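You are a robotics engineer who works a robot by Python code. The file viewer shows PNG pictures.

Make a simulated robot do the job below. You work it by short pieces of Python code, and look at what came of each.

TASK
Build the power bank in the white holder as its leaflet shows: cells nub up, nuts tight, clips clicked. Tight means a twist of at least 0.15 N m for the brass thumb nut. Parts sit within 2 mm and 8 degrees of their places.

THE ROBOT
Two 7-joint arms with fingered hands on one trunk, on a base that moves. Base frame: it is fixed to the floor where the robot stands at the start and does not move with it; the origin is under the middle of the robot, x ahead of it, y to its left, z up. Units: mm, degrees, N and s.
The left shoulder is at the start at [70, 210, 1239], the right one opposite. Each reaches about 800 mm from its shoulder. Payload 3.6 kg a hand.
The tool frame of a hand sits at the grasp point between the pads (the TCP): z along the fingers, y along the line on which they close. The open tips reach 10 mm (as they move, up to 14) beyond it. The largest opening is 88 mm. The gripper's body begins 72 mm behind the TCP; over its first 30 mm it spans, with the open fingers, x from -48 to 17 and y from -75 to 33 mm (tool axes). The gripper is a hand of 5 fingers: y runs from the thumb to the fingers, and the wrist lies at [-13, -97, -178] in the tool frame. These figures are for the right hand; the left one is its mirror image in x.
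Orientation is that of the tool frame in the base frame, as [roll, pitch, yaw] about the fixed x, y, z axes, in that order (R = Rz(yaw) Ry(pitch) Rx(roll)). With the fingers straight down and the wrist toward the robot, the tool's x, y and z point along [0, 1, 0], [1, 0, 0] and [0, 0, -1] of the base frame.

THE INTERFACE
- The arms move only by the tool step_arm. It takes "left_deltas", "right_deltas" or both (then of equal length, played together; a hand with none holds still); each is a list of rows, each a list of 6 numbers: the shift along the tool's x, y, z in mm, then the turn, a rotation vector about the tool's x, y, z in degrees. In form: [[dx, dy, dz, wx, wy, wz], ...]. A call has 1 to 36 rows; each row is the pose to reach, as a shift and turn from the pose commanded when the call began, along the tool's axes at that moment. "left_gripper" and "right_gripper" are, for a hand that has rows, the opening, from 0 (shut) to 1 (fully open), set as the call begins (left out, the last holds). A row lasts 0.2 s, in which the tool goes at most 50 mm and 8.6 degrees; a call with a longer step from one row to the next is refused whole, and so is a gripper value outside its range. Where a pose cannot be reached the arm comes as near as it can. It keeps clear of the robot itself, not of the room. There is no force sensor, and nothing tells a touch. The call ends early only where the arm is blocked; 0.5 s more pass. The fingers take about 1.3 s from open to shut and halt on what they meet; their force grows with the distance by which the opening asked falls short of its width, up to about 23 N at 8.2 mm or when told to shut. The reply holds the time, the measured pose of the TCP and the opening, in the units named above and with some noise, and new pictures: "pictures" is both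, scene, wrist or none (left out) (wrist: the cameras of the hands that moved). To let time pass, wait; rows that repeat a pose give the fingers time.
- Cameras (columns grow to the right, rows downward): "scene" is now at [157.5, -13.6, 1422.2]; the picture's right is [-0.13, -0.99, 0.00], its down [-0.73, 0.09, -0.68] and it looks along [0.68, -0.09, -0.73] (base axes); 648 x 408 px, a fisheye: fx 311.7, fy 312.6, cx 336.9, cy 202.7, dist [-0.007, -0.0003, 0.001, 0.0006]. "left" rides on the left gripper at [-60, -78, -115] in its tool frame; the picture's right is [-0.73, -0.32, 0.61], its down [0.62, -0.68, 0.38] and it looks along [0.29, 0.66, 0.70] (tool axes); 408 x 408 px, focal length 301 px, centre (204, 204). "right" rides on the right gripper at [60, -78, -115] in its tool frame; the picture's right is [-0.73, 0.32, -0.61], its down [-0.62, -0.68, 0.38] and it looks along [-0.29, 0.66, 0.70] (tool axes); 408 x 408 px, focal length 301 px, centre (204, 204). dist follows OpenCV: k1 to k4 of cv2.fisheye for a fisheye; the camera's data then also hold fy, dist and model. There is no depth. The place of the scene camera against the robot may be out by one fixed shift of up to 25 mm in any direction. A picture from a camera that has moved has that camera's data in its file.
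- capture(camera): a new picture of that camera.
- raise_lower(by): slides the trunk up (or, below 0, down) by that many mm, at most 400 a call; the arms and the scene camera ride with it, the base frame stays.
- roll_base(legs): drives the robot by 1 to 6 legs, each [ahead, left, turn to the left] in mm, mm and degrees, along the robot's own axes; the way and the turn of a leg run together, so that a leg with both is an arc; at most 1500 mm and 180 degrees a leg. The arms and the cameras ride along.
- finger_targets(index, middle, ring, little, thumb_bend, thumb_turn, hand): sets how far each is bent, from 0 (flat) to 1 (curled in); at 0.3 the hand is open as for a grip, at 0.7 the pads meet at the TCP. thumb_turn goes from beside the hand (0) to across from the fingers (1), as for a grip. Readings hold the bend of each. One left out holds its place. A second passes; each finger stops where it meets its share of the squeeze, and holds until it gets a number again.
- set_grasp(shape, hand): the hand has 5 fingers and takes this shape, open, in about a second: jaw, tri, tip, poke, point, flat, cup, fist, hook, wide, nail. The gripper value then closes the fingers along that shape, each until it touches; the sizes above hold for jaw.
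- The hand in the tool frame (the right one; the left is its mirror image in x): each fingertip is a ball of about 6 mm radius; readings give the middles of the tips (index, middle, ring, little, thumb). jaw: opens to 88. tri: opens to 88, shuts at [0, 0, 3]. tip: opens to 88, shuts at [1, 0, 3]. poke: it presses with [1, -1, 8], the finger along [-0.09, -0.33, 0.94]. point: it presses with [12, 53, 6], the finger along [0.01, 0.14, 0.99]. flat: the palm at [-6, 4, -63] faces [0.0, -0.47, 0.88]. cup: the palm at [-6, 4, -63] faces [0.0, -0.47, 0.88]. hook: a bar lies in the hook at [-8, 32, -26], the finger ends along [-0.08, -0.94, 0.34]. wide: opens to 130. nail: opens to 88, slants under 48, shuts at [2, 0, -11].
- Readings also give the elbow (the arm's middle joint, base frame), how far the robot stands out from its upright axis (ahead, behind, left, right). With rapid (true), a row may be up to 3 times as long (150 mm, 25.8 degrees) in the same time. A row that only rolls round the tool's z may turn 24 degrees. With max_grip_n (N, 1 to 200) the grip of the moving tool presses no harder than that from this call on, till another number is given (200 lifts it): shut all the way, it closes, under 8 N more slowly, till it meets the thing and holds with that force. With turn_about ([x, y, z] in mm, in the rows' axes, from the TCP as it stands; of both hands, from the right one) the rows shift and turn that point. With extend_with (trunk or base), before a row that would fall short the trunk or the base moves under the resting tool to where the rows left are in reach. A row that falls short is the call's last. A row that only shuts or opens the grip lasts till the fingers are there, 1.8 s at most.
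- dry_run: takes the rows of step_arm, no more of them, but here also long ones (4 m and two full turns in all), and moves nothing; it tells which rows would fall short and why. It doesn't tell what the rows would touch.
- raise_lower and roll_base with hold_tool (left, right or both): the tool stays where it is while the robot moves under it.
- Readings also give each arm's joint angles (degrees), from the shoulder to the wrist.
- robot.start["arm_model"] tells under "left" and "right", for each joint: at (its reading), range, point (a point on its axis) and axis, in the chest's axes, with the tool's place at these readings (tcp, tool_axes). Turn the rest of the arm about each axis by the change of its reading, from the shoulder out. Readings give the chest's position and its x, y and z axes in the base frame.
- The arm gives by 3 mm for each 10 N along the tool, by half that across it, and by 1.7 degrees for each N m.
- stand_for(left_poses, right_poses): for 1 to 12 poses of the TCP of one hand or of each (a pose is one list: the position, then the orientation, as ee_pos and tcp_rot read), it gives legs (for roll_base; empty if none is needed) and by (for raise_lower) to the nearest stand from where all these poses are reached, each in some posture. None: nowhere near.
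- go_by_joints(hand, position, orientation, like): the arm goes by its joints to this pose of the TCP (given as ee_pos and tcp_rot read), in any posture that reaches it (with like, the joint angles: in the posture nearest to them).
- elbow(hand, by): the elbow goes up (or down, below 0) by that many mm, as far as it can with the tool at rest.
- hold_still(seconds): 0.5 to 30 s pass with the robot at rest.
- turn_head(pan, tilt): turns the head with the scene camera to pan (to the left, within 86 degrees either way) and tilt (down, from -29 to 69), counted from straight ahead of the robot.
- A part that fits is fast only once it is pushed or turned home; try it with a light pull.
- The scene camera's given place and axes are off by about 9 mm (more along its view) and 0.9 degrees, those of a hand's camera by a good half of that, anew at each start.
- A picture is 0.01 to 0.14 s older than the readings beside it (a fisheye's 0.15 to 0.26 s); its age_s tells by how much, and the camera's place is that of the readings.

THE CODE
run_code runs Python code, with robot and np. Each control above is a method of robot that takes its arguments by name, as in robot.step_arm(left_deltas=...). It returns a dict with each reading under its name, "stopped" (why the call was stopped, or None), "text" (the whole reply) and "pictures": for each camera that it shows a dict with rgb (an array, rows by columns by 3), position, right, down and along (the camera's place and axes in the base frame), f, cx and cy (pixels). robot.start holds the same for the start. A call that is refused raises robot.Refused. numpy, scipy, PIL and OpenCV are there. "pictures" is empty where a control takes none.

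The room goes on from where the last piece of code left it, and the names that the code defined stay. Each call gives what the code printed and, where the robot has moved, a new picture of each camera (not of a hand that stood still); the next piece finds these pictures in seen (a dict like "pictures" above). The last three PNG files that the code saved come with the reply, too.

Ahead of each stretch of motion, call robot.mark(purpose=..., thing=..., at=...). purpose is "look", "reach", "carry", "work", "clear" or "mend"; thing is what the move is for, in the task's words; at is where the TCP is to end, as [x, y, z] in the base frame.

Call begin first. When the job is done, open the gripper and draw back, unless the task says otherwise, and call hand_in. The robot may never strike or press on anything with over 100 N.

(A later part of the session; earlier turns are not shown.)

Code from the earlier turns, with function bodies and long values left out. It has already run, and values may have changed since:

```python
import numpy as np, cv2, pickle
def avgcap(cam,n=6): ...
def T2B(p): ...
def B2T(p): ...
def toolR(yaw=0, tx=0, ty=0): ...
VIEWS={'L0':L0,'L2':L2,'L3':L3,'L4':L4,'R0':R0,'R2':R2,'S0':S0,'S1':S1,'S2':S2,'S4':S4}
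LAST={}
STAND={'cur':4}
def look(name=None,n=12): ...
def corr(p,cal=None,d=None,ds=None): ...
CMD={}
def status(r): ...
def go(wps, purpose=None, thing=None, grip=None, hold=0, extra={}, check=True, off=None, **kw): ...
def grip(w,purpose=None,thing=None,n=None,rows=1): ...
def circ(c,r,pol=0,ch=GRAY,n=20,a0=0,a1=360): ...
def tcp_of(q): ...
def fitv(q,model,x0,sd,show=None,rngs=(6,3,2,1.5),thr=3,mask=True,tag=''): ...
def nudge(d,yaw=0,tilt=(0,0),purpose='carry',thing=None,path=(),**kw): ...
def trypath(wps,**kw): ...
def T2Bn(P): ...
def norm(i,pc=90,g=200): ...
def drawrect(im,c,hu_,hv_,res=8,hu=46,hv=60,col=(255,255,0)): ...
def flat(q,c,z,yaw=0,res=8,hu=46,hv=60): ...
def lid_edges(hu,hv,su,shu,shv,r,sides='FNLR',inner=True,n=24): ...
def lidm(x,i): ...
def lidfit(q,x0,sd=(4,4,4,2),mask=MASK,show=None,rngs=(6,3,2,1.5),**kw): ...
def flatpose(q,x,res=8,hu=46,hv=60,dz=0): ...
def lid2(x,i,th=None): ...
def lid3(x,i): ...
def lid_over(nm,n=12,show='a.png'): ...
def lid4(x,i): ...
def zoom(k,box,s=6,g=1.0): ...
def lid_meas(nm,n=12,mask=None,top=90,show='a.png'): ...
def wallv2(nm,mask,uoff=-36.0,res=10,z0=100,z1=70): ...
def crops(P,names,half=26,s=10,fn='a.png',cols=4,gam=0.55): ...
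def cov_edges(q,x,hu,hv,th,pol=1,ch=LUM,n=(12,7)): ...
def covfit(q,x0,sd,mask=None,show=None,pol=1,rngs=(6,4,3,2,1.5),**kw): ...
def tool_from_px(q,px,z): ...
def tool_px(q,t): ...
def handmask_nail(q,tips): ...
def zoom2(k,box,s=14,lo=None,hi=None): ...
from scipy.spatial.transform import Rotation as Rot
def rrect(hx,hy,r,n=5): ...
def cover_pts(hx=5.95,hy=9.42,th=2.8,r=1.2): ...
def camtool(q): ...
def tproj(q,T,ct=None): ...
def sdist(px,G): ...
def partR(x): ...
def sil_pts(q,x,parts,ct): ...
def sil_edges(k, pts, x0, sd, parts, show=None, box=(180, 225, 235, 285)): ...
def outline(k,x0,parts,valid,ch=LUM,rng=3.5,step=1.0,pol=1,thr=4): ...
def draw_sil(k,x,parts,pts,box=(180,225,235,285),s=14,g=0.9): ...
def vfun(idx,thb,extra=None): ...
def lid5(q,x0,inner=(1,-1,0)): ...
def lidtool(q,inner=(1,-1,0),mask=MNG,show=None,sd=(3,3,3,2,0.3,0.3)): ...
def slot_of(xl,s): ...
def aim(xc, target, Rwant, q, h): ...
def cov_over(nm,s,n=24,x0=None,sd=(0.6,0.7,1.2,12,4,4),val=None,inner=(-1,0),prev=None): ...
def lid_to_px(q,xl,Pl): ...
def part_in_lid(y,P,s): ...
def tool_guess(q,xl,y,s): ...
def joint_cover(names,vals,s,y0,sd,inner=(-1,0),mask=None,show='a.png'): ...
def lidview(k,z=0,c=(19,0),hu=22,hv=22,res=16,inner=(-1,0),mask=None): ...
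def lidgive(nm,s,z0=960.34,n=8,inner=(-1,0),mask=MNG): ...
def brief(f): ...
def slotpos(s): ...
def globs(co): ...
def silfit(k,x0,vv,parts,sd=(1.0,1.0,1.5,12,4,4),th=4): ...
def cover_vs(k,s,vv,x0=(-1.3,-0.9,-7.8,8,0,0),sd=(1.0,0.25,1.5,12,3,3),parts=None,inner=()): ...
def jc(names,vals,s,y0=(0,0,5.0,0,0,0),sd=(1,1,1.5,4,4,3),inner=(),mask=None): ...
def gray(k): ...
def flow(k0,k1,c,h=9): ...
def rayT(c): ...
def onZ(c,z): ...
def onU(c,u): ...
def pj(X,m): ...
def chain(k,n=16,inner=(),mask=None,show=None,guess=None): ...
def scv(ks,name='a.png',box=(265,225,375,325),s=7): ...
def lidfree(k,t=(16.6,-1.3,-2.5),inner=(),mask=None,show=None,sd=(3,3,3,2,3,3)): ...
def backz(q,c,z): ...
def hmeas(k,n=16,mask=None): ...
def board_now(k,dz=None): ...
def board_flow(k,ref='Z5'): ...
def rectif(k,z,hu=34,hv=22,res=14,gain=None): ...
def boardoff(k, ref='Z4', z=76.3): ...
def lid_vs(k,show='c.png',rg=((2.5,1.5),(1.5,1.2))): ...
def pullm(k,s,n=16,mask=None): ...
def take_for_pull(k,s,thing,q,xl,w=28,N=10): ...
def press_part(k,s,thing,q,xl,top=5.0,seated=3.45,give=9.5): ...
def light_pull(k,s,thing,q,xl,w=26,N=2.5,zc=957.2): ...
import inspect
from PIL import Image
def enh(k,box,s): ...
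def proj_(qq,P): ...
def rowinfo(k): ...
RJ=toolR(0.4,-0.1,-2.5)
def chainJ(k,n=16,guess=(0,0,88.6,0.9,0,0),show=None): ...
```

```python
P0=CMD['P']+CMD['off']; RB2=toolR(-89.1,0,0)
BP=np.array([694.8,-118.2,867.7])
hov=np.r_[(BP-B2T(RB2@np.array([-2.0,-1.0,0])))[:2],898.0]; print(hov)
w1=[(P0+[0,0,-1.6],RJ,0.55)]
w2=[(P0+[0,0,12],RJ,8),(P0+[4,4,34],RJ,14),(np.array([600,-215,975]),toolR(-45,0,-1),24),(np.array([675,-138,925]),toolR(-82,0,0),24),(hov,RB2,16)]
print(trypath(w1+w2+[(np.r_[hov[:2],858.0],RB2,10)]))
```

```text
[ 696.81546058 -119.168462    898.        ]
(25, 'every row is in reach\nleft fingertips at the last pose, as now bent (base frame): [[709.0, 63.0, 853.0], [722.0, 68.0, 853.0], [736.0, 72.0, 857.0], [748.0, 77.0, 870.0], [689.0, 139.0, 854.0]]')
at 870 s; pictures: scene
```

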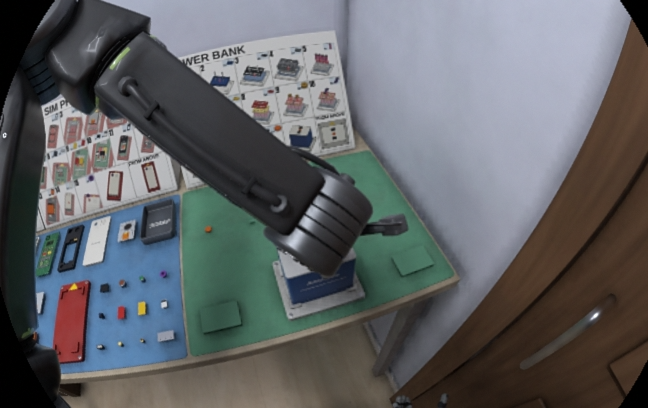

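```python
go(w1+w2[:2],'clear','blue sleeve',grip=82) if False else None
robot.mark(purpose='clear',thing='blue sleeve',at=T2B(P0+[4,4,34]).round(1).tolist())
r=go(w1+w2,'reach','orange button',grip=82)
r=robot.set_grasp(shape='nail',hand='left'); LAST['r']=r; status(r)
look('C0',16); q=corr(VIEWS['C0'])
Image.fromarray(np.clip(VIEWS['C0']['rgb'],0,255).astype(np.uint8)).resize((1020,1020),Image.LANCZOS).save('a.png')
```

```text
t=875.3 TCP [698.5, -119.4, 895.7] yaw/tilt [-89.05, -0.08, -0.4]  err [1.2, 0.6, -4.3] rot [-0.4, 0.07, 0.05] open 81.5 q [101, 65, -115, 98, 121, -47, -50] 
t=876.2 TCP [698.4, -119.2, 895.6] yaw/tilt [-89.01, -0.04, -0.37]  err [1.1, 0.7, -4.4] rot [-0.37, 0.04, 0.09] open 81.6 q [101, 66, -115, 98, 121, -47, -50]
at 878 s; pictures: scene, left, a.png
```

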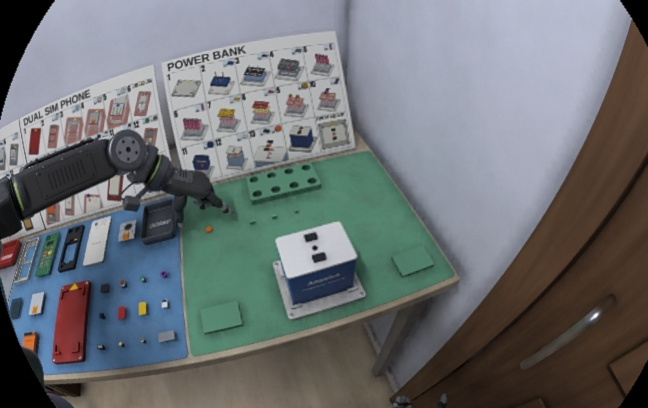

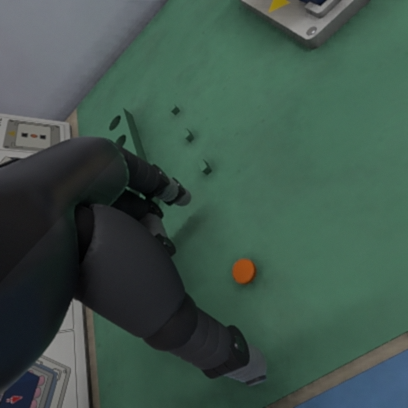

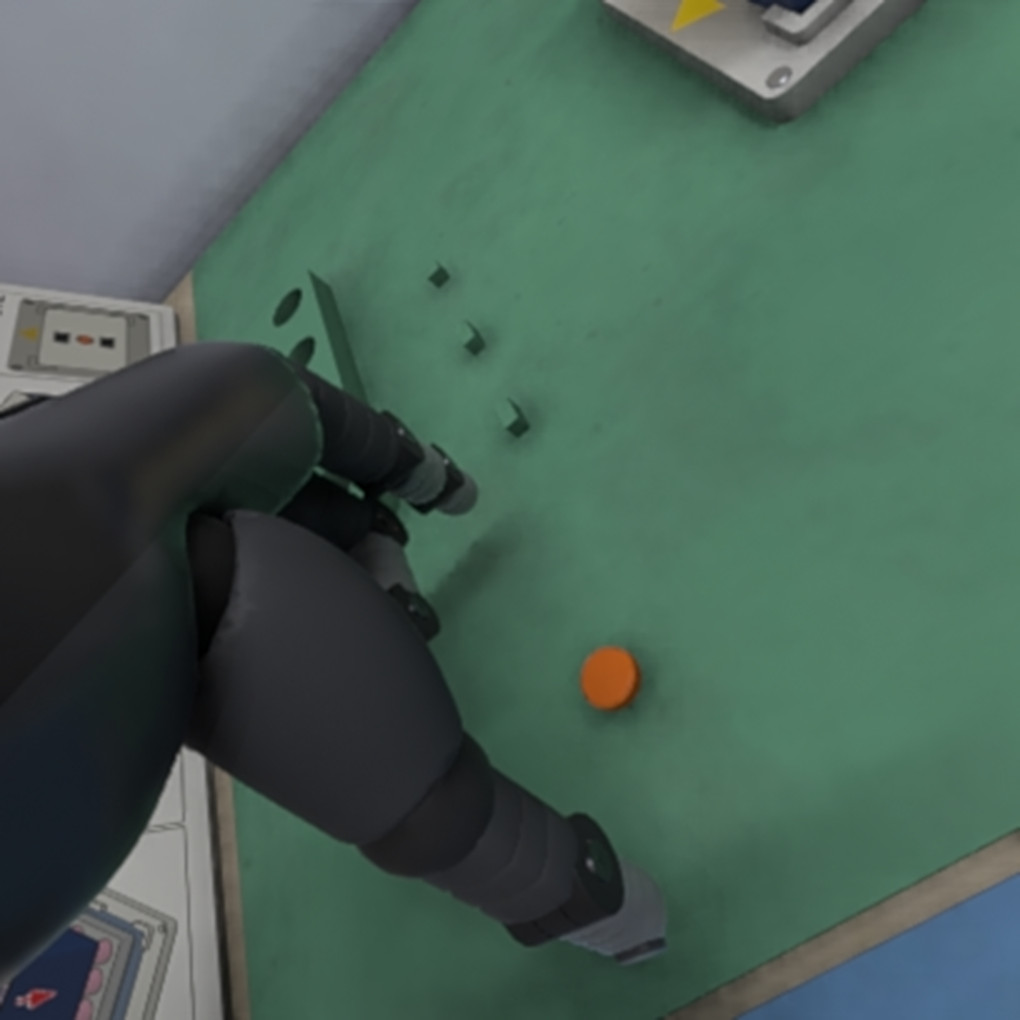

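```python
import cv2
from scipy.optimize import least_squares
from scipy import ndimage as ndi
def projT(qq,Pt):
    Pt=np.atleast_2d(Pt); Pb=np.array([T2B(p) for p in Pt]) if False else Pt@np.array([T2B(e) for e in np.eye(3)])
    d=Pb-np.array(qq['position']); z=d@np.array(qq['along'])
    return np.c_[qq['cx']+qq['f']*(d@np.array(qq['right']))/z, qq['cy']+qq['f']*(d@np.array(qq['down']))/z]
print(T2B(np.zeros(3)),projT(q,BP),backz(q,(243.5,271),867.7), {k:q[k] for k in ('f','cx','cy')}, projT(q,backz(q,(243.5,271),867.7)))
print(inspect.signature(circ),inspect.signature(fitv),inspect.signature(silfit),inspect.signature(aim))
Image.fromarray(np.array(zoom('C0',(220,248,268,296),16,0.9))).save('a.png')
im=VIEWS['C0']['rgb']; print(im[271,236:262].round(0).tolist())
```

```text
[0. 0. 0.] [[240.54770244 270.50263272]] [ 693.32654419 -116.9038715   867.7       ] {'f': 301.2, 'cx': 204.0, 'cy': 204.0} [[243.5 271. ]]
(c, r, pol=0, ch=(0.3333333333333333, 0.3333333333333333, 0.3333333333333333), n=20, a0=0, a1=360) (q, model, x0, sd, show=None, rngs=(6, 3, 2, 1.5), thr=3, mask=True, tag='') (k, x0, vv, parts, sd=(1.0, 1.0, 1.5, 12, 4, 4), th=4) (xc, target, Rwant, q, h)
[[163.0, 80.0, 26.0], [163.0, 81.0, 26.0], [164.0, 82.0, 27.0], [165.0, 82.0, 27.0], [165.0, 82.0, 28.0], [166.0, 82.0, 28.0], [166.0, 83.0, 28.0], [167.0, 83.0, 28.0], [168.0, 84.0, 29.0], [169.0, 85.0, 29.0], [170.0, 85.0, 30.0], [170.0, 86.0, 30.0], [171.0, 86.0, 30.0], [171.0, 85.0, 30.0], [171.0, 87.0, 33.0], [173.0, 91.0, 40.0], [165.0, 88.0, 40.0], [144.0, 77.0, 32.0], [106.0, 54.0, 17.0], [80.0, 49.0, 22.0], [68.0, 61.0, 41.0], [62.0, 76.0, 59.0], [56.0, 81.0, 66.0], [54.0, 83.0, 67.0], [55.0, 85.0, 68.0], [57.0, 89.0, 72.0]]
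at 878 s; pictures: a.png
```

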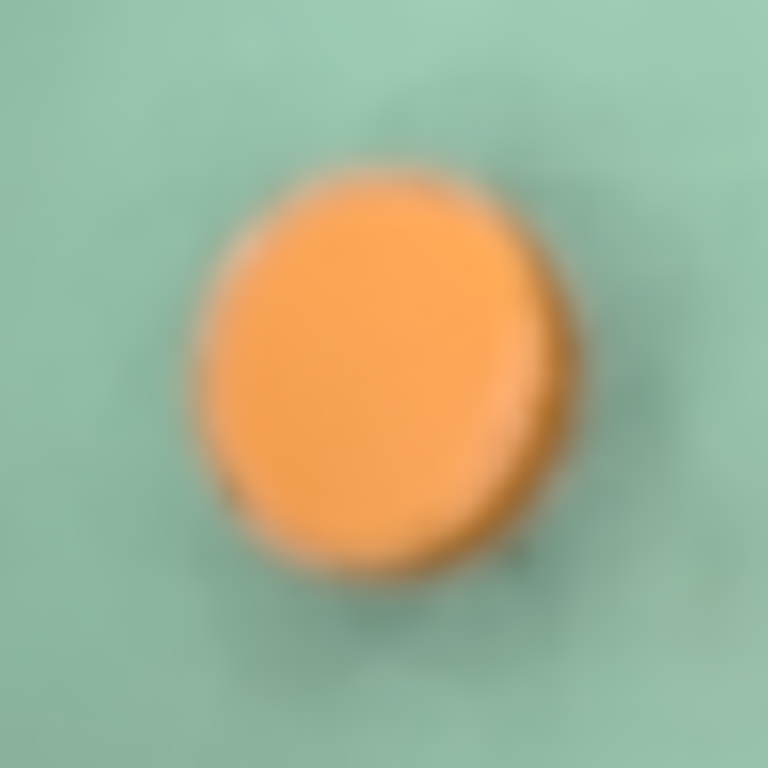

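```python
from scipy.spatial import ConvexHull
def btn_edges(k,c0,rmax=26):
    im=VIEWS[k]['rgb'].astype(float); o=im[...,0]-0.5*(im[...,1]+im[...,2]); pts=[]; an=[]
    for a in np.radians(np.arange(0,360,6)):
        t=np.arange(2,rmax,0.1); xs=c0[0]+t*np.cos(a); ys=c0[1]+t*np.sin(a)
        p=ndi.map_coordinates(o,[ys,xs],order=1); pk=p[:20].mean()
        i=np.argmax(p<0.22*pk)
        if i<25 or i+20>=len(p): continue
        hi=p[i-22:i-14].mean(); lo=p[i+12:i+20].mean(); th=(hi+lo)/2
        j=np.argmax(p[i-22:]<th)+i-22; tt=t[j-1]+0.1*(p[j-1]-th)/(p[j-1]-p[j]+1e-9)
        pts.append([c0[0]+tt*np.cos(a),c0[1]+tt*np.sin(a)]); an.append(np.degrees(a))
    return np.array(pts),np.array(an)
def btn_hull(qq,x,r,h):
    Rb=Rot.from_rotvec([x[3],x[4],0],degrees=True).as_matrix(); a=np.linspace(0,2*np.pi,72,endpoint=False)
    P=np.vstack([np.c_[rr*np.cos(a),rr*np.sin(a),np.full(72,z)] for rr,z in ((r-0.35,0),(r,-0.35),(r,-h))])@Rb.T+x[:3]
    p=projT(qq,P); return p,ConvexHull(p)
def btn_fit(k,x0,sd=(3,3,0.01,0.01,0.01),r=6.85,h=3.0,skip=(),free_rh=False,draw=None):
    qq=corr(VIEWS[k]); c0=projT(qq,np.array(x0[:3]))[0]
    for it in range(2):
        pts,an=btn_edges(k,c0); c0=pts.mean(0)
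    ok=np.ones(len(an),bool)
    for a0,a1 in skip: ok&=~(((an-a0)%360)<=((a1-a0)%360))
    pts=pts[ok]; x0=np.r_[x0,r,h]; sd=np.r_[sd,(0.5,1.0) if free_rh else (0.001,0.001)]
    def res(x):
        p,H=btn_hull(qq,x,x[5],x[6]); return np.r_[(pts@H.equations[:,:2].T+H.equations[:,2]).max(1)/0.15,(x-x0)/sd]
    s=least_squares(res,x0,loss='soft_l1'); x=s.x; e=res(x)[:len(pts)]*0.15
    Pk,Rk=tcp_of(qq)
    print(k,'button top',x[:3].round(2),'tilt',x[3:5].round(1),'r,h',x[5:].round(2),'in tool',(Rk.T@T2B(x[:3]-Pk)).round(2),'mad %.2f n %d'%(np.median(abs(e)),len(e)),'open',VIEWS[k]['open'])
    if draw:
        from PIL import ImageDraw
        b=(int(c0[0])-35,int(c0[1])-35,int(c0[0])+35,int(c0[1])+35); im=Image.fromarray(np.array(zoom(k,b,12,0.8))); D_=ImageDraw.Draw(im)
        p,H=btn_hull(qq,x,x[5],x[6]); f=lambda a:((a[0]-b[0]+0.5)*12,(a[1]-b[1]+0.5)*12)
        D_.polygon([f(a) for a in p[H.vertices]],outline=(0,0,255))
        for a in pts: u_,v_=f(a); D_.ellipse((u_-2,v_-2,u_+2,v_+2),fill=(255,255,255))
        im.save(draw)
    return x,qq
xb,q=btn_fit('C0',[693.3,-116.9,867.7,0,0],free_rh=True,draw='a.png')
print(tcp_of(q)[0],CMD)
for k in ('X0','X1','X2','Y0','Y1','Y2'): print(k,tcp_of(corr(VIEWS[k]))[0].round(1),VIEWS[k]['open'],VIEWS[k]['tips'][[0,4]].tolist())
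```

```text
C0 button top [ 693.94 -117.95  867.7 ] tilt [-0. -0.] r,h [6.91 2.95] in tool [-4.4  -1.56 27.85] mad 0.07 n 60 open 81.6
[ 698.38414657 -119.25286121  895.55165536] {'P': array([ 697.31546058, -119.968462  ,  900.        ]), 'R': array([[ 0.94608536,  0.32391742,  0.        ],
       [ 0.32391742, -0.94608536,  0.        ],
       [ 0.        ,  0.        , -1.        ]]), 'off': array([-0.5,  0.8, -2. ])}
X0 [ 708.1 -224.3  878.1] 27.9 [[-2.0, 20.2, -10.7], [-1.6, -20.7, -11.0]]
X1 [ 704.9 -222.2  859.1] 27.9 [[-2.0, 20.2, -10.7], [-1.6, -20.7, -11.0]]
X2 [ 704.6 -222.6  859.3] 14.8 [[-1.6, 12.5, -10.4], [-1.7, -14.9, -11.8]]
Y0 [ 730.3 -407.   881.6] 29.0 [[-1.2, 20.3, -10.7], [-1.4, -21.2, -12.3]]
Y1 [ 729.8 -407.5  859.9] 29.0 [[-1.2, 20.3, -10.7], [-1.4, -21.2, -12.3]]
Y2 [ 729.7 -407.3  859.7] 14.8 [[-2.7, 12.3, -10.2], [-1.8, -15.0, -12.1]]
at 878 s; pictures: a.png
```

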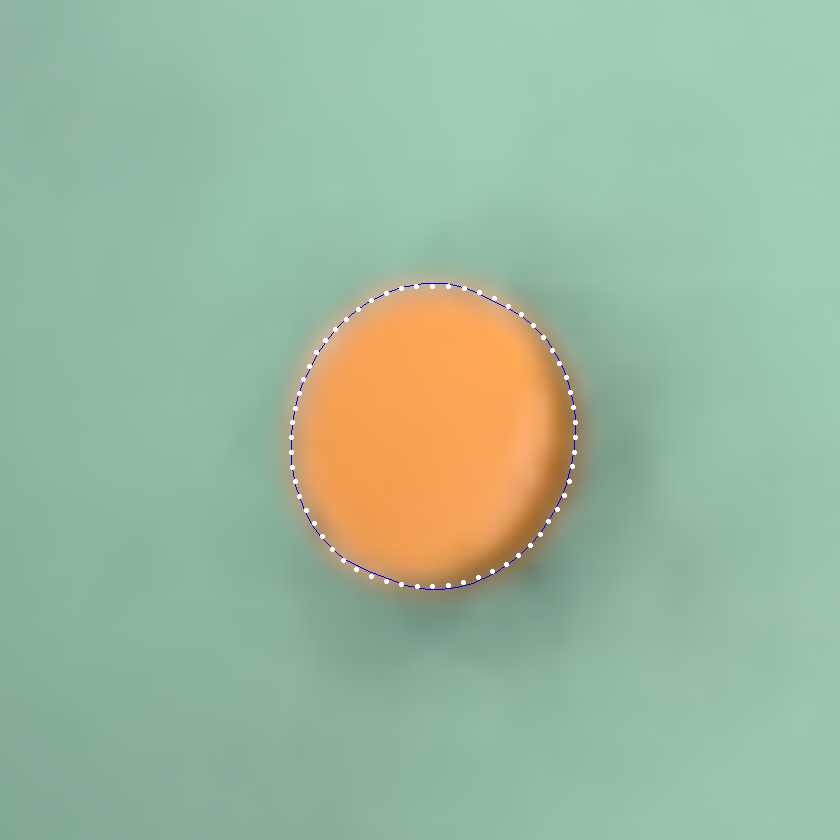

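```python
nudge((-2.3,0.4,-21),purpose='reach',thing='orange button',v=4.5,grip=20,extra={'max_grip_n':5})
look('C1',16)
xb1,q=btn_fit('C1',np.r_[xb[:3],0,0],r=6.9,h=2.95)
# depth from apparent size and from the two views
xb1s,_=btn_fit('C1',np.r_[xb[:3],0,0],sd=(3,3,5,0.01,0.01),r=6.9,h=2.95,draw='a.png')
print(VIEWS['C1']['tips'][[0,4]].tolist())
```

```text
t=881.9 TCP [696.7, -120.6, 875.6] yaw/tilt [-88.97, 0.03, -0.44]  err [1.7, -1.0, -3.4] rot [-0.44, -0.04, 0.13] open 21.4 q [98, 65, -115, 98, 121, -44, -51] 
C1 button top [ 695.18 -119.63  867.7 ] tilt [-0. -0.] r,h [6.9  2.95] in tool [-1.54 -1.05  7.93] mad 0.25 n 60 open 21.4
C1 button top [ 695.26 -119.74  867.53] tilt [-0. -0.] r,h [6.9  2.95] in tool [-1.47 -0.94  8.1 ] mad 0.27 n 60 open 21.4
[[-1.8, 14.3, -11.1], [-1.5, -18.0, -10.2]]
at 882 s; pictures: scene, left, a.png
```

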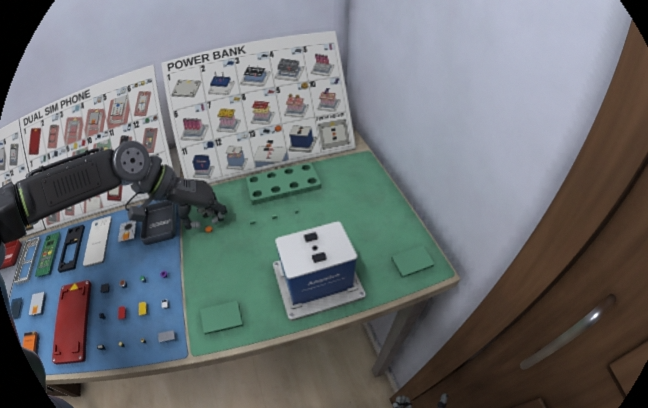

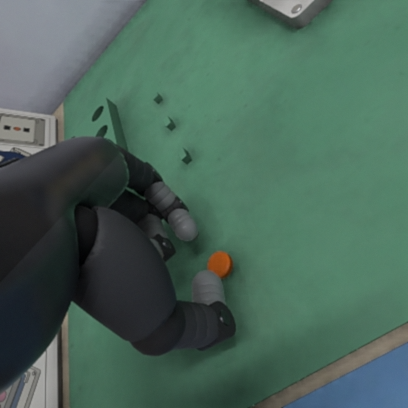

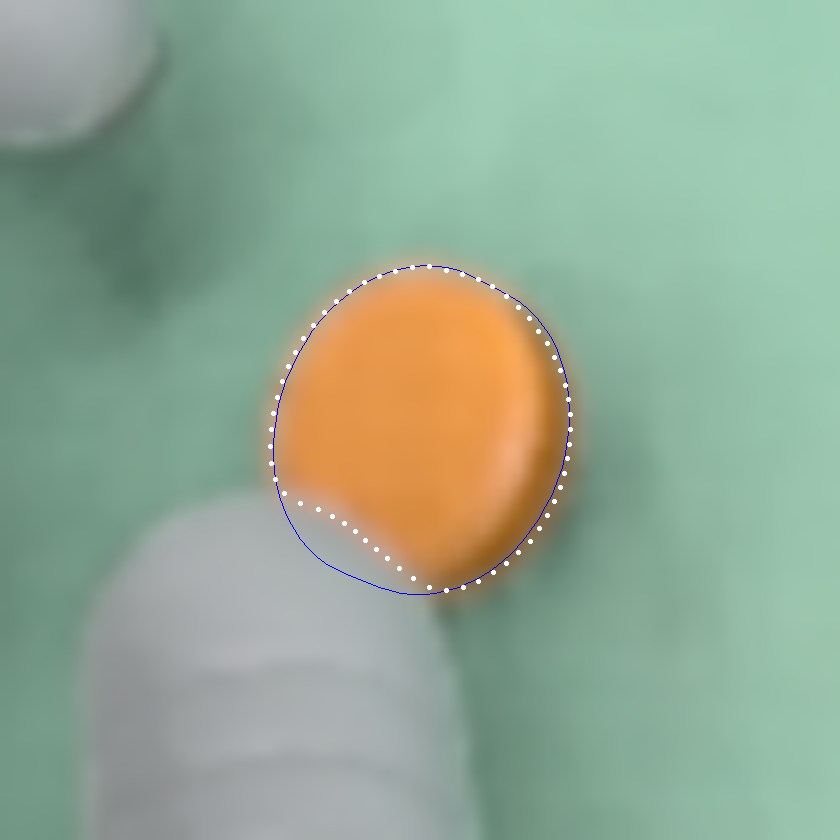

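```python
xb1,q=btn_fit('C1',np.r_[xb1[:3],0,0],sd=(3,3,1.0,0.01,0.01),r=6.9,h=2.95,skip=((78,168),))
Pk,Rk=tcp_of(q); st=Rk.T@T2B(xb1[:3]-Pk)
d=B2T(Rk@np.array([st[0]+1.8,st[1]+1.3,0])); d[2]=-(st[2]+9.1+0.6); print(d)
nudge(d,purpose='reach',thing='orange button',v=4.0,path=[(d[0],d[1],d[2]+5)])
look('C2',16); xb2,q=btn_fit('C2',np.r_[xb1[:3],0,0],sd=(3,3,1.0,0.01,0.01),r=6.9,h=2.95,skip=((60,130),),draw='a.png')
print(VIEWS['C2']['tips'][[0,4]].tolist())
```

```text
C1 button top [ 694.32 -118.14  869.94] tilt [-0. -0.] r,h [6.9  2.95] in tool [-2.38 -2.55  5.68] mad 0.09 n 44 open 21.4
[ -0.59826792   1.23726211 -15.38312545]
t=883.3 TCP [696.0, -119.3, 861.0] yaw/tilt [-89.0, -0.07, -0.31]  err [1.6, -0.9, -2.7] rot [-0.31, 0.06, 0.1] open 20.6 q [99, 64, -118, 97, 123, -42, -53] 
C2 button top [ 692.83 -116.6   870.79] tilt [-0. -0.] r,h [6.9  2.95] in tool [-3.14 -2.67 -9.85] mad 0.18 n 49 open 20.6
[[-1.9, 15.8, -10.5], [-1.9, -16.9, -11.1]]
at 883 s; pictures: scene, left, a.png
```

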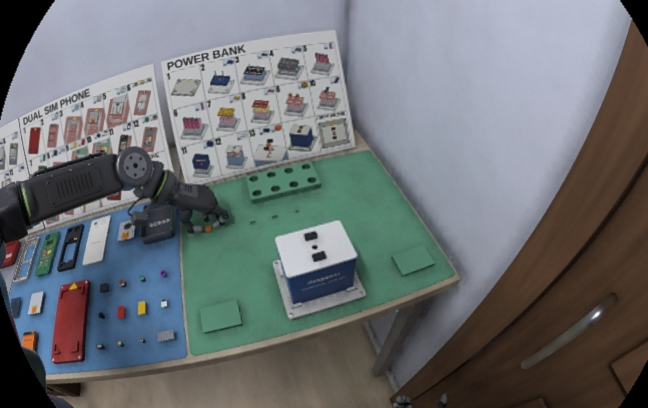

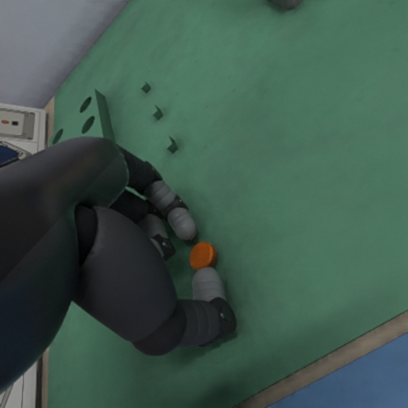

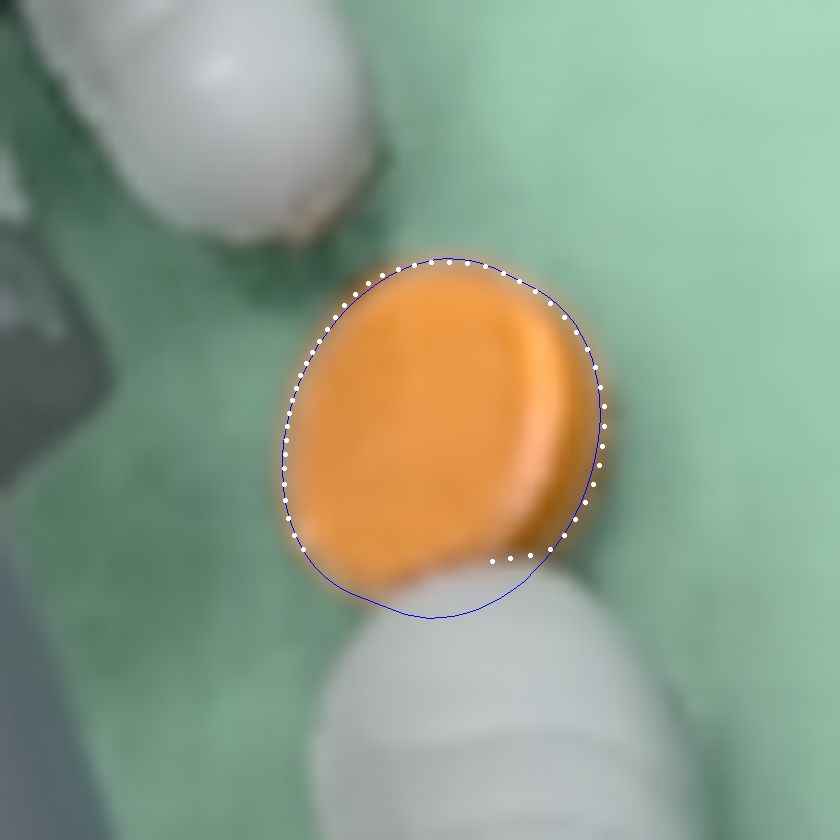

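```python
nudge((0,0,-3.0),purpose='reach',thing='orange button',v=1.5)
look('C3',16)
def btn_at(k,zt,skip=((45,135),),draw=None):
    qq=corr(VIEWS[k]); Pk,Rk=tcp_of(qq); x0=np.r_[Pk+B2T(Rk@np.array([-2,-1.2,zt])),0,0]
    return btn_fit(k,x0,r=6.9,h=2.95,skip=skip,draw=draw)
for k,z_ in (('C2',-7),('C2',-9.1),('C3',-9.1)): btn_at(k,z_,draw='a.png')
for nm,c_,h_ in (('peg1',(173,146),7),('peg2',(159,113),7),('rack',(97,98),8),('btn',(205,252),12)):
    print(nm,flow('C2','C3',c_,h_)[0].round(2))
q=corr(VIEWS['C2']); Pk,Rk=tcp_of(q)
for c_,z_ in (((173,146),866),((159,113),866),((205,252),867.7)):
    P_=backz(q,c_,z_); print('flow for 1 mm down',(projT(q,P_+[0,0,1])-projT(q,P_)).round(2))
print(VIEWS['C3']['tips'][[0,4]].tolist())
```

```text
t=884.2 TCP [695.7, -119.4, 858.4] yaw/tilt [-89.02, 0.02, -0.33]  err [1.3, -1.1, -2.2] rot [-0.33, -0.03, 0.08] open 20.6 q [99, 64, -118, 97, 123, -42, -53] 
C2 button top [ 694.31 -118.78  867.95] tilt [-0. -0.] r,h [6.9  2.95] in tool [-1.7  -0.48 -7.  ] mad 0.24 n 45 open 20.6
C2 button top [ 693.21 -117.13  870.05] tilt [-0. -0.] r,h [6.9  2.95] in tool [-2.76 -2.14 -9.11] mad 0.18 n 45 open 20.6
C3 button top [ 694.97 -120.18  867.47] tilt [-0. -0.] r,h [6.9  2.95] in tool [-0.77  0.84 -9.09] mad 0.27 n 45 open 20.6
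peg1 [-3.68 -2.29]
peg2 [-3.28 -2.13]
rack [-2.96 -1.73]
btn [-5.22 -0.9 ]
flow for 1 mm down [[-1.02 -0.79]]
flow for 1 mm down [[-0.93 -0.8 ]]
flow for 1 mm down [[-1.25 -0.58]]
[[-1.9, 15.8, -10.5], [-1.9, -16.9, -11.1]]
at 884 s; pictures: scene, a.png
```

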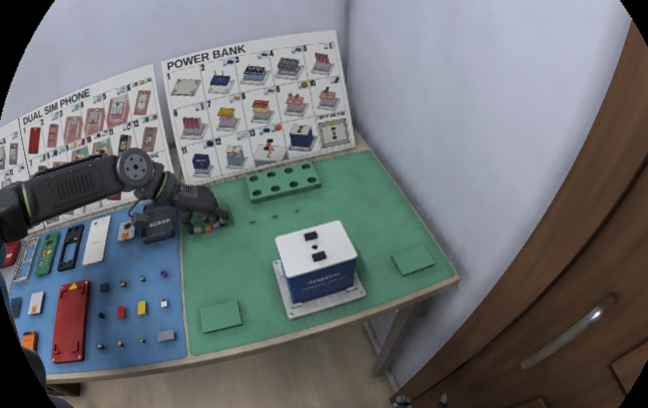

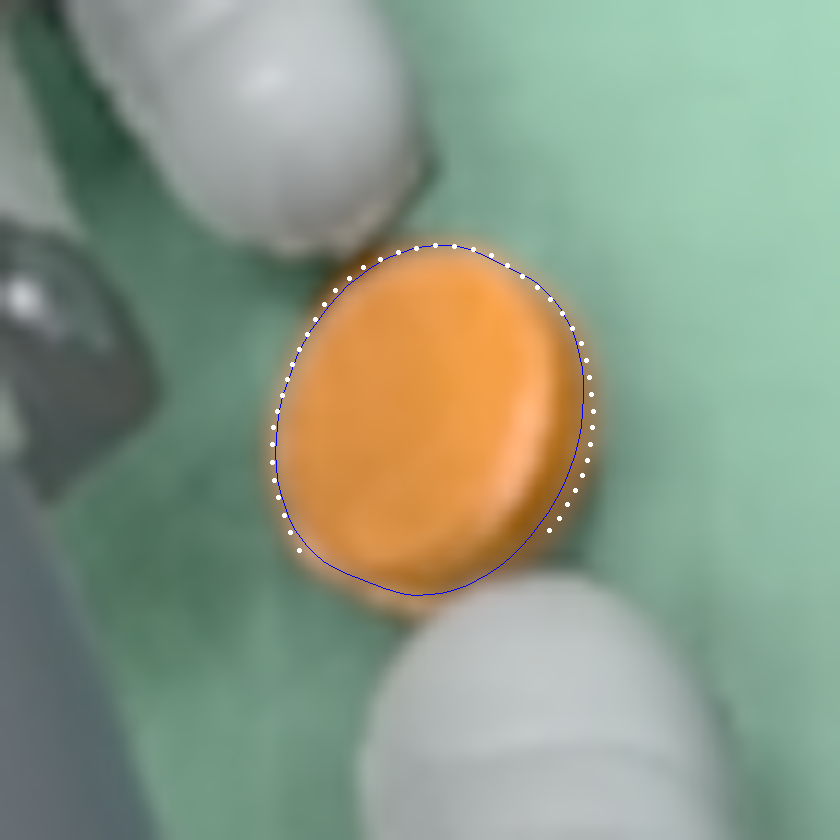

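```python
sc=avgcap('scene',32)[0]; VIEWS['S_C3']=sc
a=np.array(Image.fromarray(np.clip(sc['rgb'][205:245,180:240]*1.3,0,255).astype(np.uint8)).resize((1200,800),Image.BICUBIC))
Image.fromarray(a).save('a.png')
cand=[]
for k,v in VIEWS.items():
    if not isinstance(v,dict) or v.get('cam')!='L' or 'r' not in v: continue
    if v.get('stand')!=STAND['cur']: continue
    qq=corr(v); p=projT(qq,BP)[0]; dvec=T2B(BP)-np.array(qq['position']); dist=np.linalg.norm(dvec)
    if dvec@np.array(qq['along'])>0 and 12<p[0]<396 and 12<p[1]<396:
        px=v['rgb'][int(round(p[1])),int(round(p[0]))]
        if px[0]>px[1]*1.4: cand.append((round(dist),round(np.degrees(np.arcsin(-dvec[2]/dist))),k,p.round(0).tolist()))
print(sorted(cand)[:40])
```

```text
[(140, 68, 'G2', [378.0, 223.0]), (140, 68, 'G3', [377.0, 223.0]), (146, 48, 'C3', [196.0, 255.0]), (148, 48, 'C2', [200.0, 256.0]), (158, 52, 'C1', [219.0, 265.0]), (174, 56, 'C0', [241.0, 271.0]), (187, 75, 'G1', [391.0, 267.0]), (234, 34, 'W3', [129.0, 207.0]), (300, 24, 'K3', [146.0, 90.0]), (301, 24, 'K2', [143.0, 90.0]), (301, 24, 'K5', [168.0, 67.0]), (302, 24, 'K6', [167.0, 69.0]), (303, 24, 'K4', [165.0, 64.0]), (305, 26, 'K7', [176.0, 76.0]), (305, 26, 'K8', [176.0, 76.0]), (305, 26, 'K9', [176.0, 76.0]), (319, 31, 'K1', [181.0, 114.0]), (359, 32, 'N35g', [67.0, 384.0]), (360, 31, 'N35', [64.0, 385.0]), (368, 32, 'N440', [86.0, 382.0]), (373, 29, 'N13', [163.0, 145.0]), (373, 32, 'N45', [83.0, 391.0]), (374, 29, 'N12', [163.0, 145.0]), (375, 30, 'N11', [165.0, 146.0]), (377, 30, 'N10', [167.0, 147.0]), (377, 30, 'N32', [123.0, 187.0]), (378, 32, 'N26', [85.0, 322.0]), (378, 32, 'N26g', [84.0, 323.0]), (378, 38, 'U0', [162.0, 212.0]), (379, 30, 'N9', [169.0, 149.0]), (385, 41, 'G0', [127.0, 365.0]), (386, 32, 'N20', [132.0, 192.0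]), (387, 34, 'N8', [168.0, 156.0]), (391, 33, 'N37', [137.0, 194.0]), (398, 29, 'M14g', [65.0, 370.0]), (401, 30, 'M14', [68.0, 374.0]), (402, 30, 'M15', [69.0, 374.0]), (404, 30, 'M16', [68.0, 373.0])]
at 884 s; pictures: a.png
```

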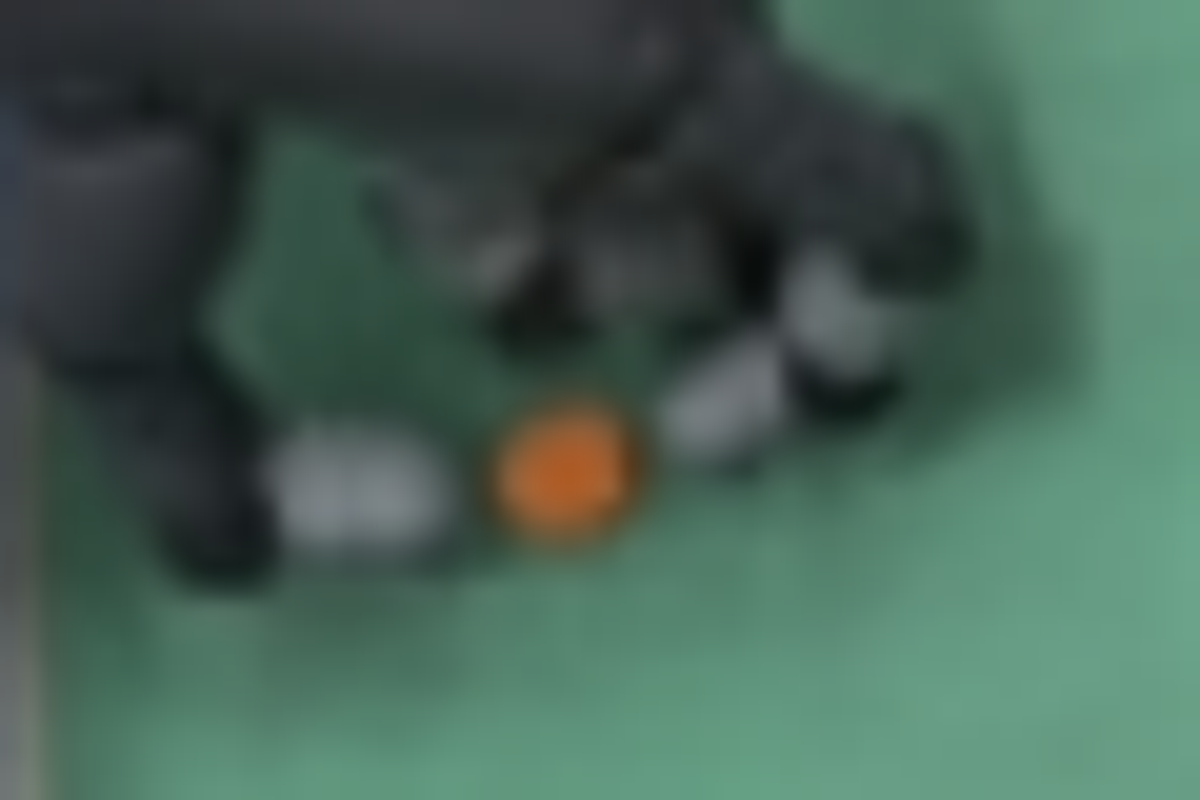

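```python
tiles=[]
for k,c,h in (('W3',(129,207),16),('K3',(146,90),14),('K7',(176,76),14),('N13',(163,145),12)):
    tiles.append(np.array(Image.fromarray(np.array(zoom(k,(c[0]-h,c[1]-h,c[0]+h,c[1]+h),16,0.7))).resize((450,450),Image.BICUBIC)))
Image.fromarray(np.hstack(tiles)).save('a.png')
Image.fromarray(np.hstack([np.array(zoom(k,(165,205,245,305),7,0.7)) for k in ('C3','X1','Y1')])).save('b.png')
q=corr(VIEWS['C2'])
for c_ in ((173,146),(159,113),(146,88)): print(backz(q,c_,864.5).round(1))
```

```text
[ 686.  -205.2  864.5]
[ 685.8 -249.8  864.5]
[ 687.6 -296.6  864.5]
at 884 s; pictures: a.png, b.png
```

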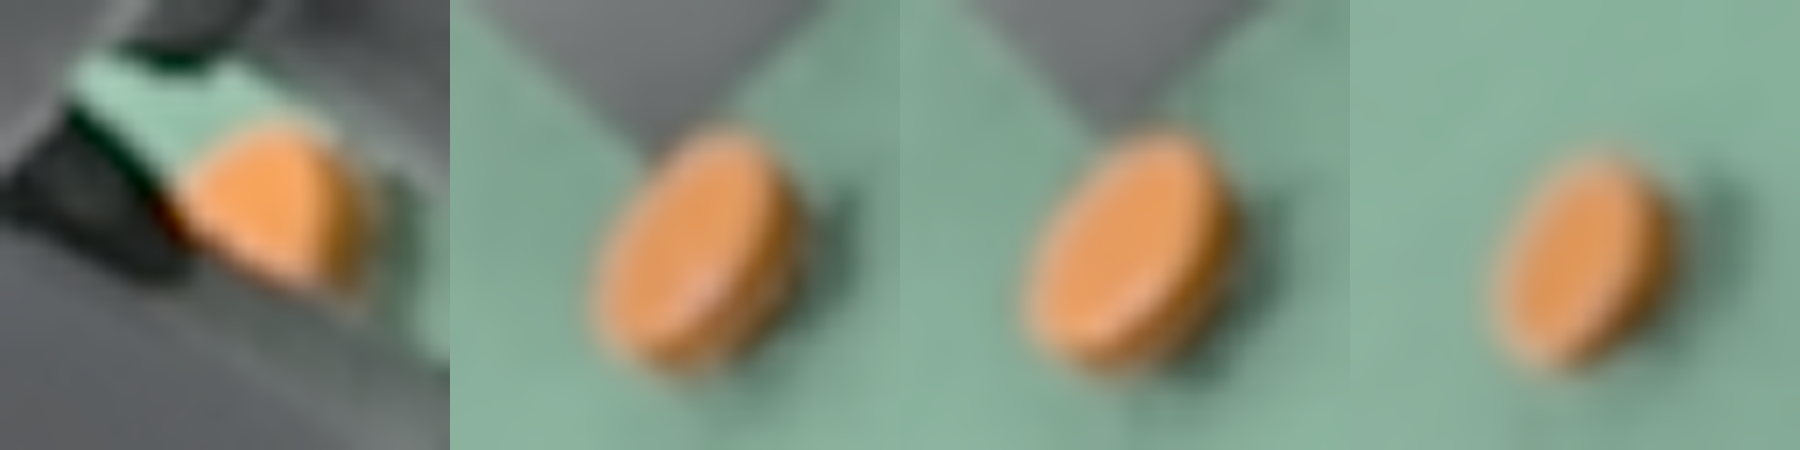

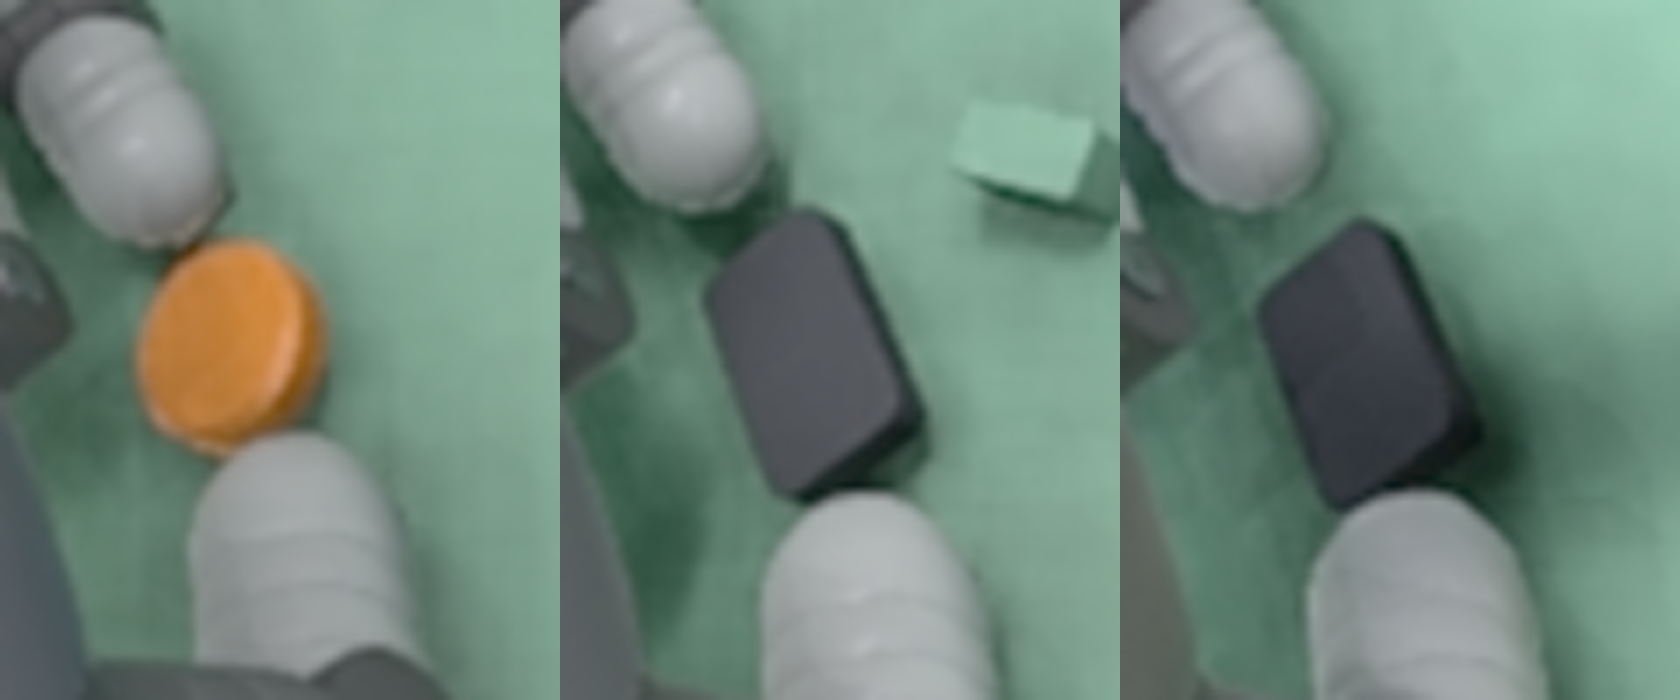

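```python
def centroid(k):
    v=VIEWS[k]; qq=corr(v); c=projT(qq,BP+[0,0,1])[0]; dist=np.linalg.norm(T2B(BP)-np.array(qq['position'])); h=int(7*301/dist*1.5+5)
    x0,y0=int(round(c[0]))-h,int(round(c[1]))-h
    if x0<0 or y0<0 or x0+2*h>=408 or y0+2*h>=408: return None
    im=v['rgb'][y0:y0+2*h+1,x0:x0+2*h+1].astype(float); o=(im[...,0]-im[...,1])/(im[...,0]+im[...,1]+5)
    w=np.clip((o+0.02)/0.2,0,1); yy,xx=np.mgrid[:2*h+1,:2*h+1]
    return np.array([(w*xx).sum()/w.sum()+x0,(w*yy).sum()/w.sum()+y0]),w.sum(),qq,dist
A_l=[];b_l=[];info=[]
for d_,el,k,p in sorted(cand):
    if k in ('W3','C1','C2','C3') or d_>420: continue
    r_=centroid(k)
    if r_ is None: continue
    c,area,qq,dist=r_
    P1=backz(qq,c,860.);P2=backz(qq,c,880.); dv=(P2-P1)/np.linalg.norm(P2-P1); Mx=(np.eye(3)-np.outer(dv,dv))/(0.7+dist*0.003)
    A_l.append(Mx); b_l.append(Mx@P1); info.append((k,el,P1,dv))
Xs=np.linalg.lstsq(np.vstack(A_l),np.hstack(b_l),rcond=None)[0]; print('flange middle',Xs.round(2),len(info))
for k,el,P1,dv in info[:26]:
    t=((np.array([694.0,-118.0])-P1[:2])@dv[:2])/(dv[:2]@dv[:2]); print(k,el,'az %.0f'%np.degrees(np.arctan2(dv[1],dv[0])),'z at (694,-118): %.1f'%(P1[2]+t*dv[2]),'miss',((np.eye(3)-np.outer(dv,dv))@(P1-Xs)).round(1))
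Image.fromarray(np.hstack([np.array(Image.fromarray(enh(k,b,10)).resize((600,600))) for k,b in (('G2',(348,193,408,253)),('C0',(218,246,270,298)),('W3',(109,187,149,227)))])).save('a.png')
```

```text
flange middle [ 694.47 -117.82  866.15] 33
G2 68 az 74 z at (694,-118): 865.6 miss [ 0.4 -0.2  0. ]
G3 68 az 75 z at (694,-118): 865.4 miss [ 0.5 -0.1 -0. ]
C0 56 az 126 z at (694,-118): 865.5 miss [-0.6  0.  -0.2]
K3 24 az -167 z at (694,-118): 866.3 miss [-0.1  0.1 -0. ]
K2 24 az -167 z at (694,-118): 865.6 miss [-0.1 -0.9 -0.6]
K5 24 az -164 z at (694,-118): 867.7 miss [0.3 0.8 1.1]
K6 24 az -164 z at (694,-118): 866.6 miss [ 0.2 -0.4  0.2]
K4 24 az -164 z at (694,-118): 865.6 miss [-0.5  0.7 -0.6]
K7 26 az -164 z at (694,-118): 867.1 miss [0.3 0.1 0.5]
K8 26 az -164 z at (694,-118): 867.1 miss [0.3 0.1 0.5]
K9 26 az -164 z at (694,-118): 867.1 miss [0.3 0.1 0.6]
K1 31 az -168 z at (694,-118): 867.8 miss [ 0.7 -0.4  1. ]
N35g 32 az -152 z at (694,-118): 867.7 miss [0.2 0.8 0.9]
N35 31 az -152 z at (694,-118): 866.4 miss [ 0.2 -0.4 -0.1]
N440 32 az -154 z at (694,-118): 865.5 miss [-0.8  0.7 -0.7]
N13 29 az -129 z at (694,-118): 866.2 miss [-0.9  0.6 -0.1]
N45 32 az -154 z at (694,-118): 866.7 miss [ 0.6 -1.1  0.1]
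N12 29 az -129 z at (694,-118): 866.4 miss [-0.6  0.4 -0. ]
N11 30 az -129 z at (694,-118): 866.4 miss [ 0.1 -0.1 -0. ]
N10 30 az -129 z at (694,-118): 866.6 miss [-0.2  0.3  0.1]
N32 30 az -135 z at (694,-118): 866.5 miss [-1.6  1.7  0. ]
N26 32 az -148 z at (694,-118): 866.9 miss [-0.   0.5  0.3]
N26g 32 az -147 z at (694,-118): 865.8 miss [-1.   1.  -0.5]
U0 38 az -155 z at (694,-118): 866.8 miss [ 0.2 -0.2  0.1]
N9 30 az -129 z at (694,-118): 866.0 miss [-0.4  0.1 -0.3]
G0 41 az -135 z at (694,-118): 866.7 miss [-0.   0.2  0.1]
at 884 s; pictures: a.png
```

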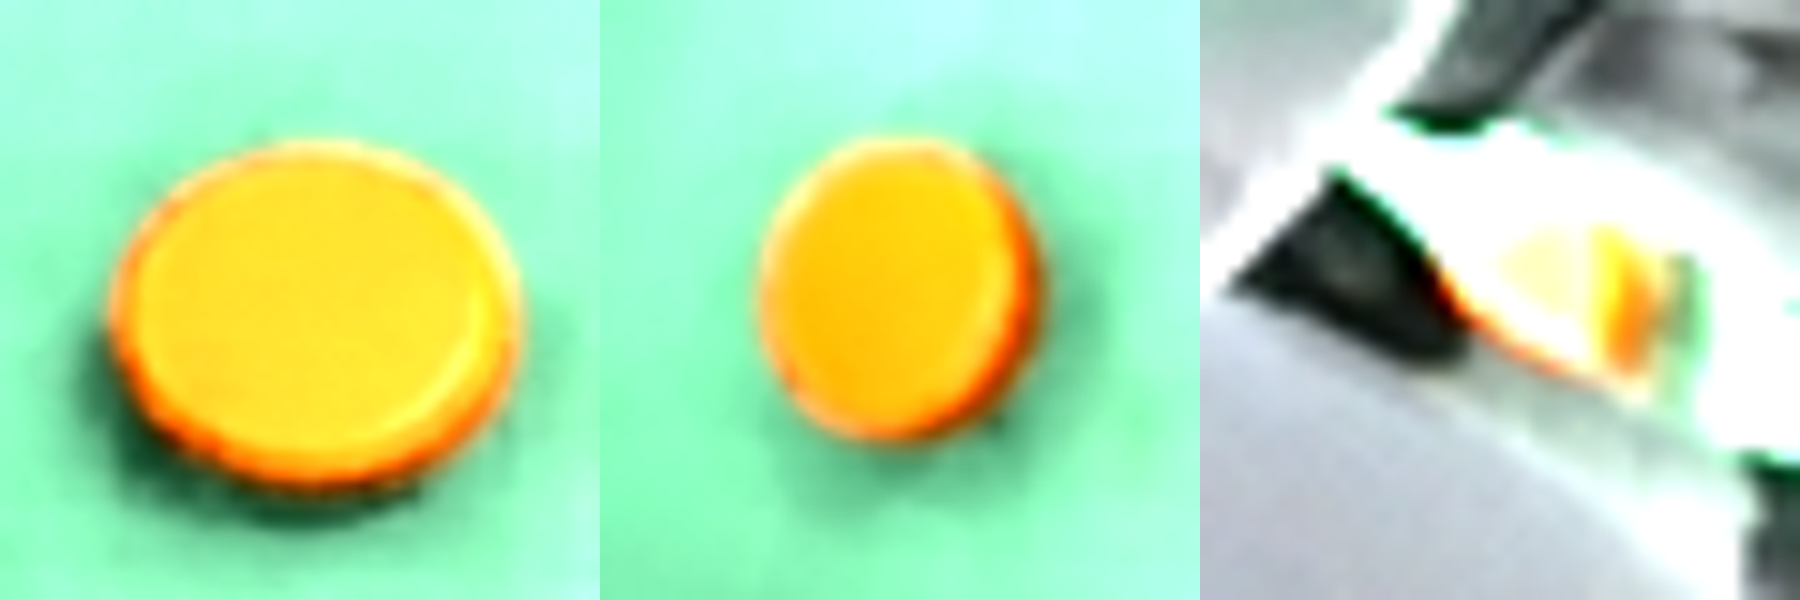

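```python
Pk,Rk=tcp_of(corr(VIEWS['C3']))
d=B2T(Rk@np.array([0.8,1.6,0])); d[2]=0.3
nudge(d,purpose='reach',thing='orange button',v=2.0)
look('C4',12); btn_at('C4',-9.1,skip=((40,130),))
grip(0,'reach','orange button',5,4)
look('C5',16)
for z_ in (-8,-9,-10): btn_at('C5',z_,skip=((30,150),(215,290)),draw='a.png')
Image.fromarray(np.hstack([np.array(zoom(k,(165,205,245,305),7,0.7)) for k in ('C4','C5')])).save('b.png')
```

```text
t=884.7 TCP [698.1, -120.5, 858.1] yaw/tilt [-89.0, 0.01, -0.31]  err [2.8, -0.6, -2.8] rot [-0.31, -0.01, 0.1] open 20.6 q [98, 64, -118, 97, 123, -42, -53] 
C4 button top [ 696.11 -119.7   867.22] tilt [-0. -0.] r,h [6.9  2.95] in tool [-1.95 -0.8  -9.1 ] mad 0.20 n 45 open 20.6
t=886.7 TCP [696.0, -121.1, 858.2] yaw/tilt [-89.05, -0.04, -0.2]  err [0.7, -1.2, -2.7] rot [-0.2, 0.03, 0.05] open 8.9 q [99, 64, -118, 97, 123, -42, -53] 
   tips [-3.3, 10.2, -9.9] [-1.8, -12.2, -13.0] bend [0.74, 1.0, 1.0, 1.0, 0.5, 1.0]
C5 button top [ 692.68 -121.12  866.23] tilt [0. 0.] r,h [6.9  2.95] in tool [-3.3  -0.   -7.99] mad 0.28 n 27 open 8.9
C5 button top [ 692.22 -120.43  867.23] tilt [0. 0.] r,h [6.9  2.95] in tool [-3.76 -0.69 -9.  ] mad 0.27 n 27 open 8.9
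C5 button top [ 691.76 -119.63  868.23] tilt [0. 0.] r,h [6.9  2.95] in tool [ -4.2  -1.5 -10. ] mad 0.32 n 27 open 8.9
at 887 s; pictures: scene, left, a.png, b.png
```

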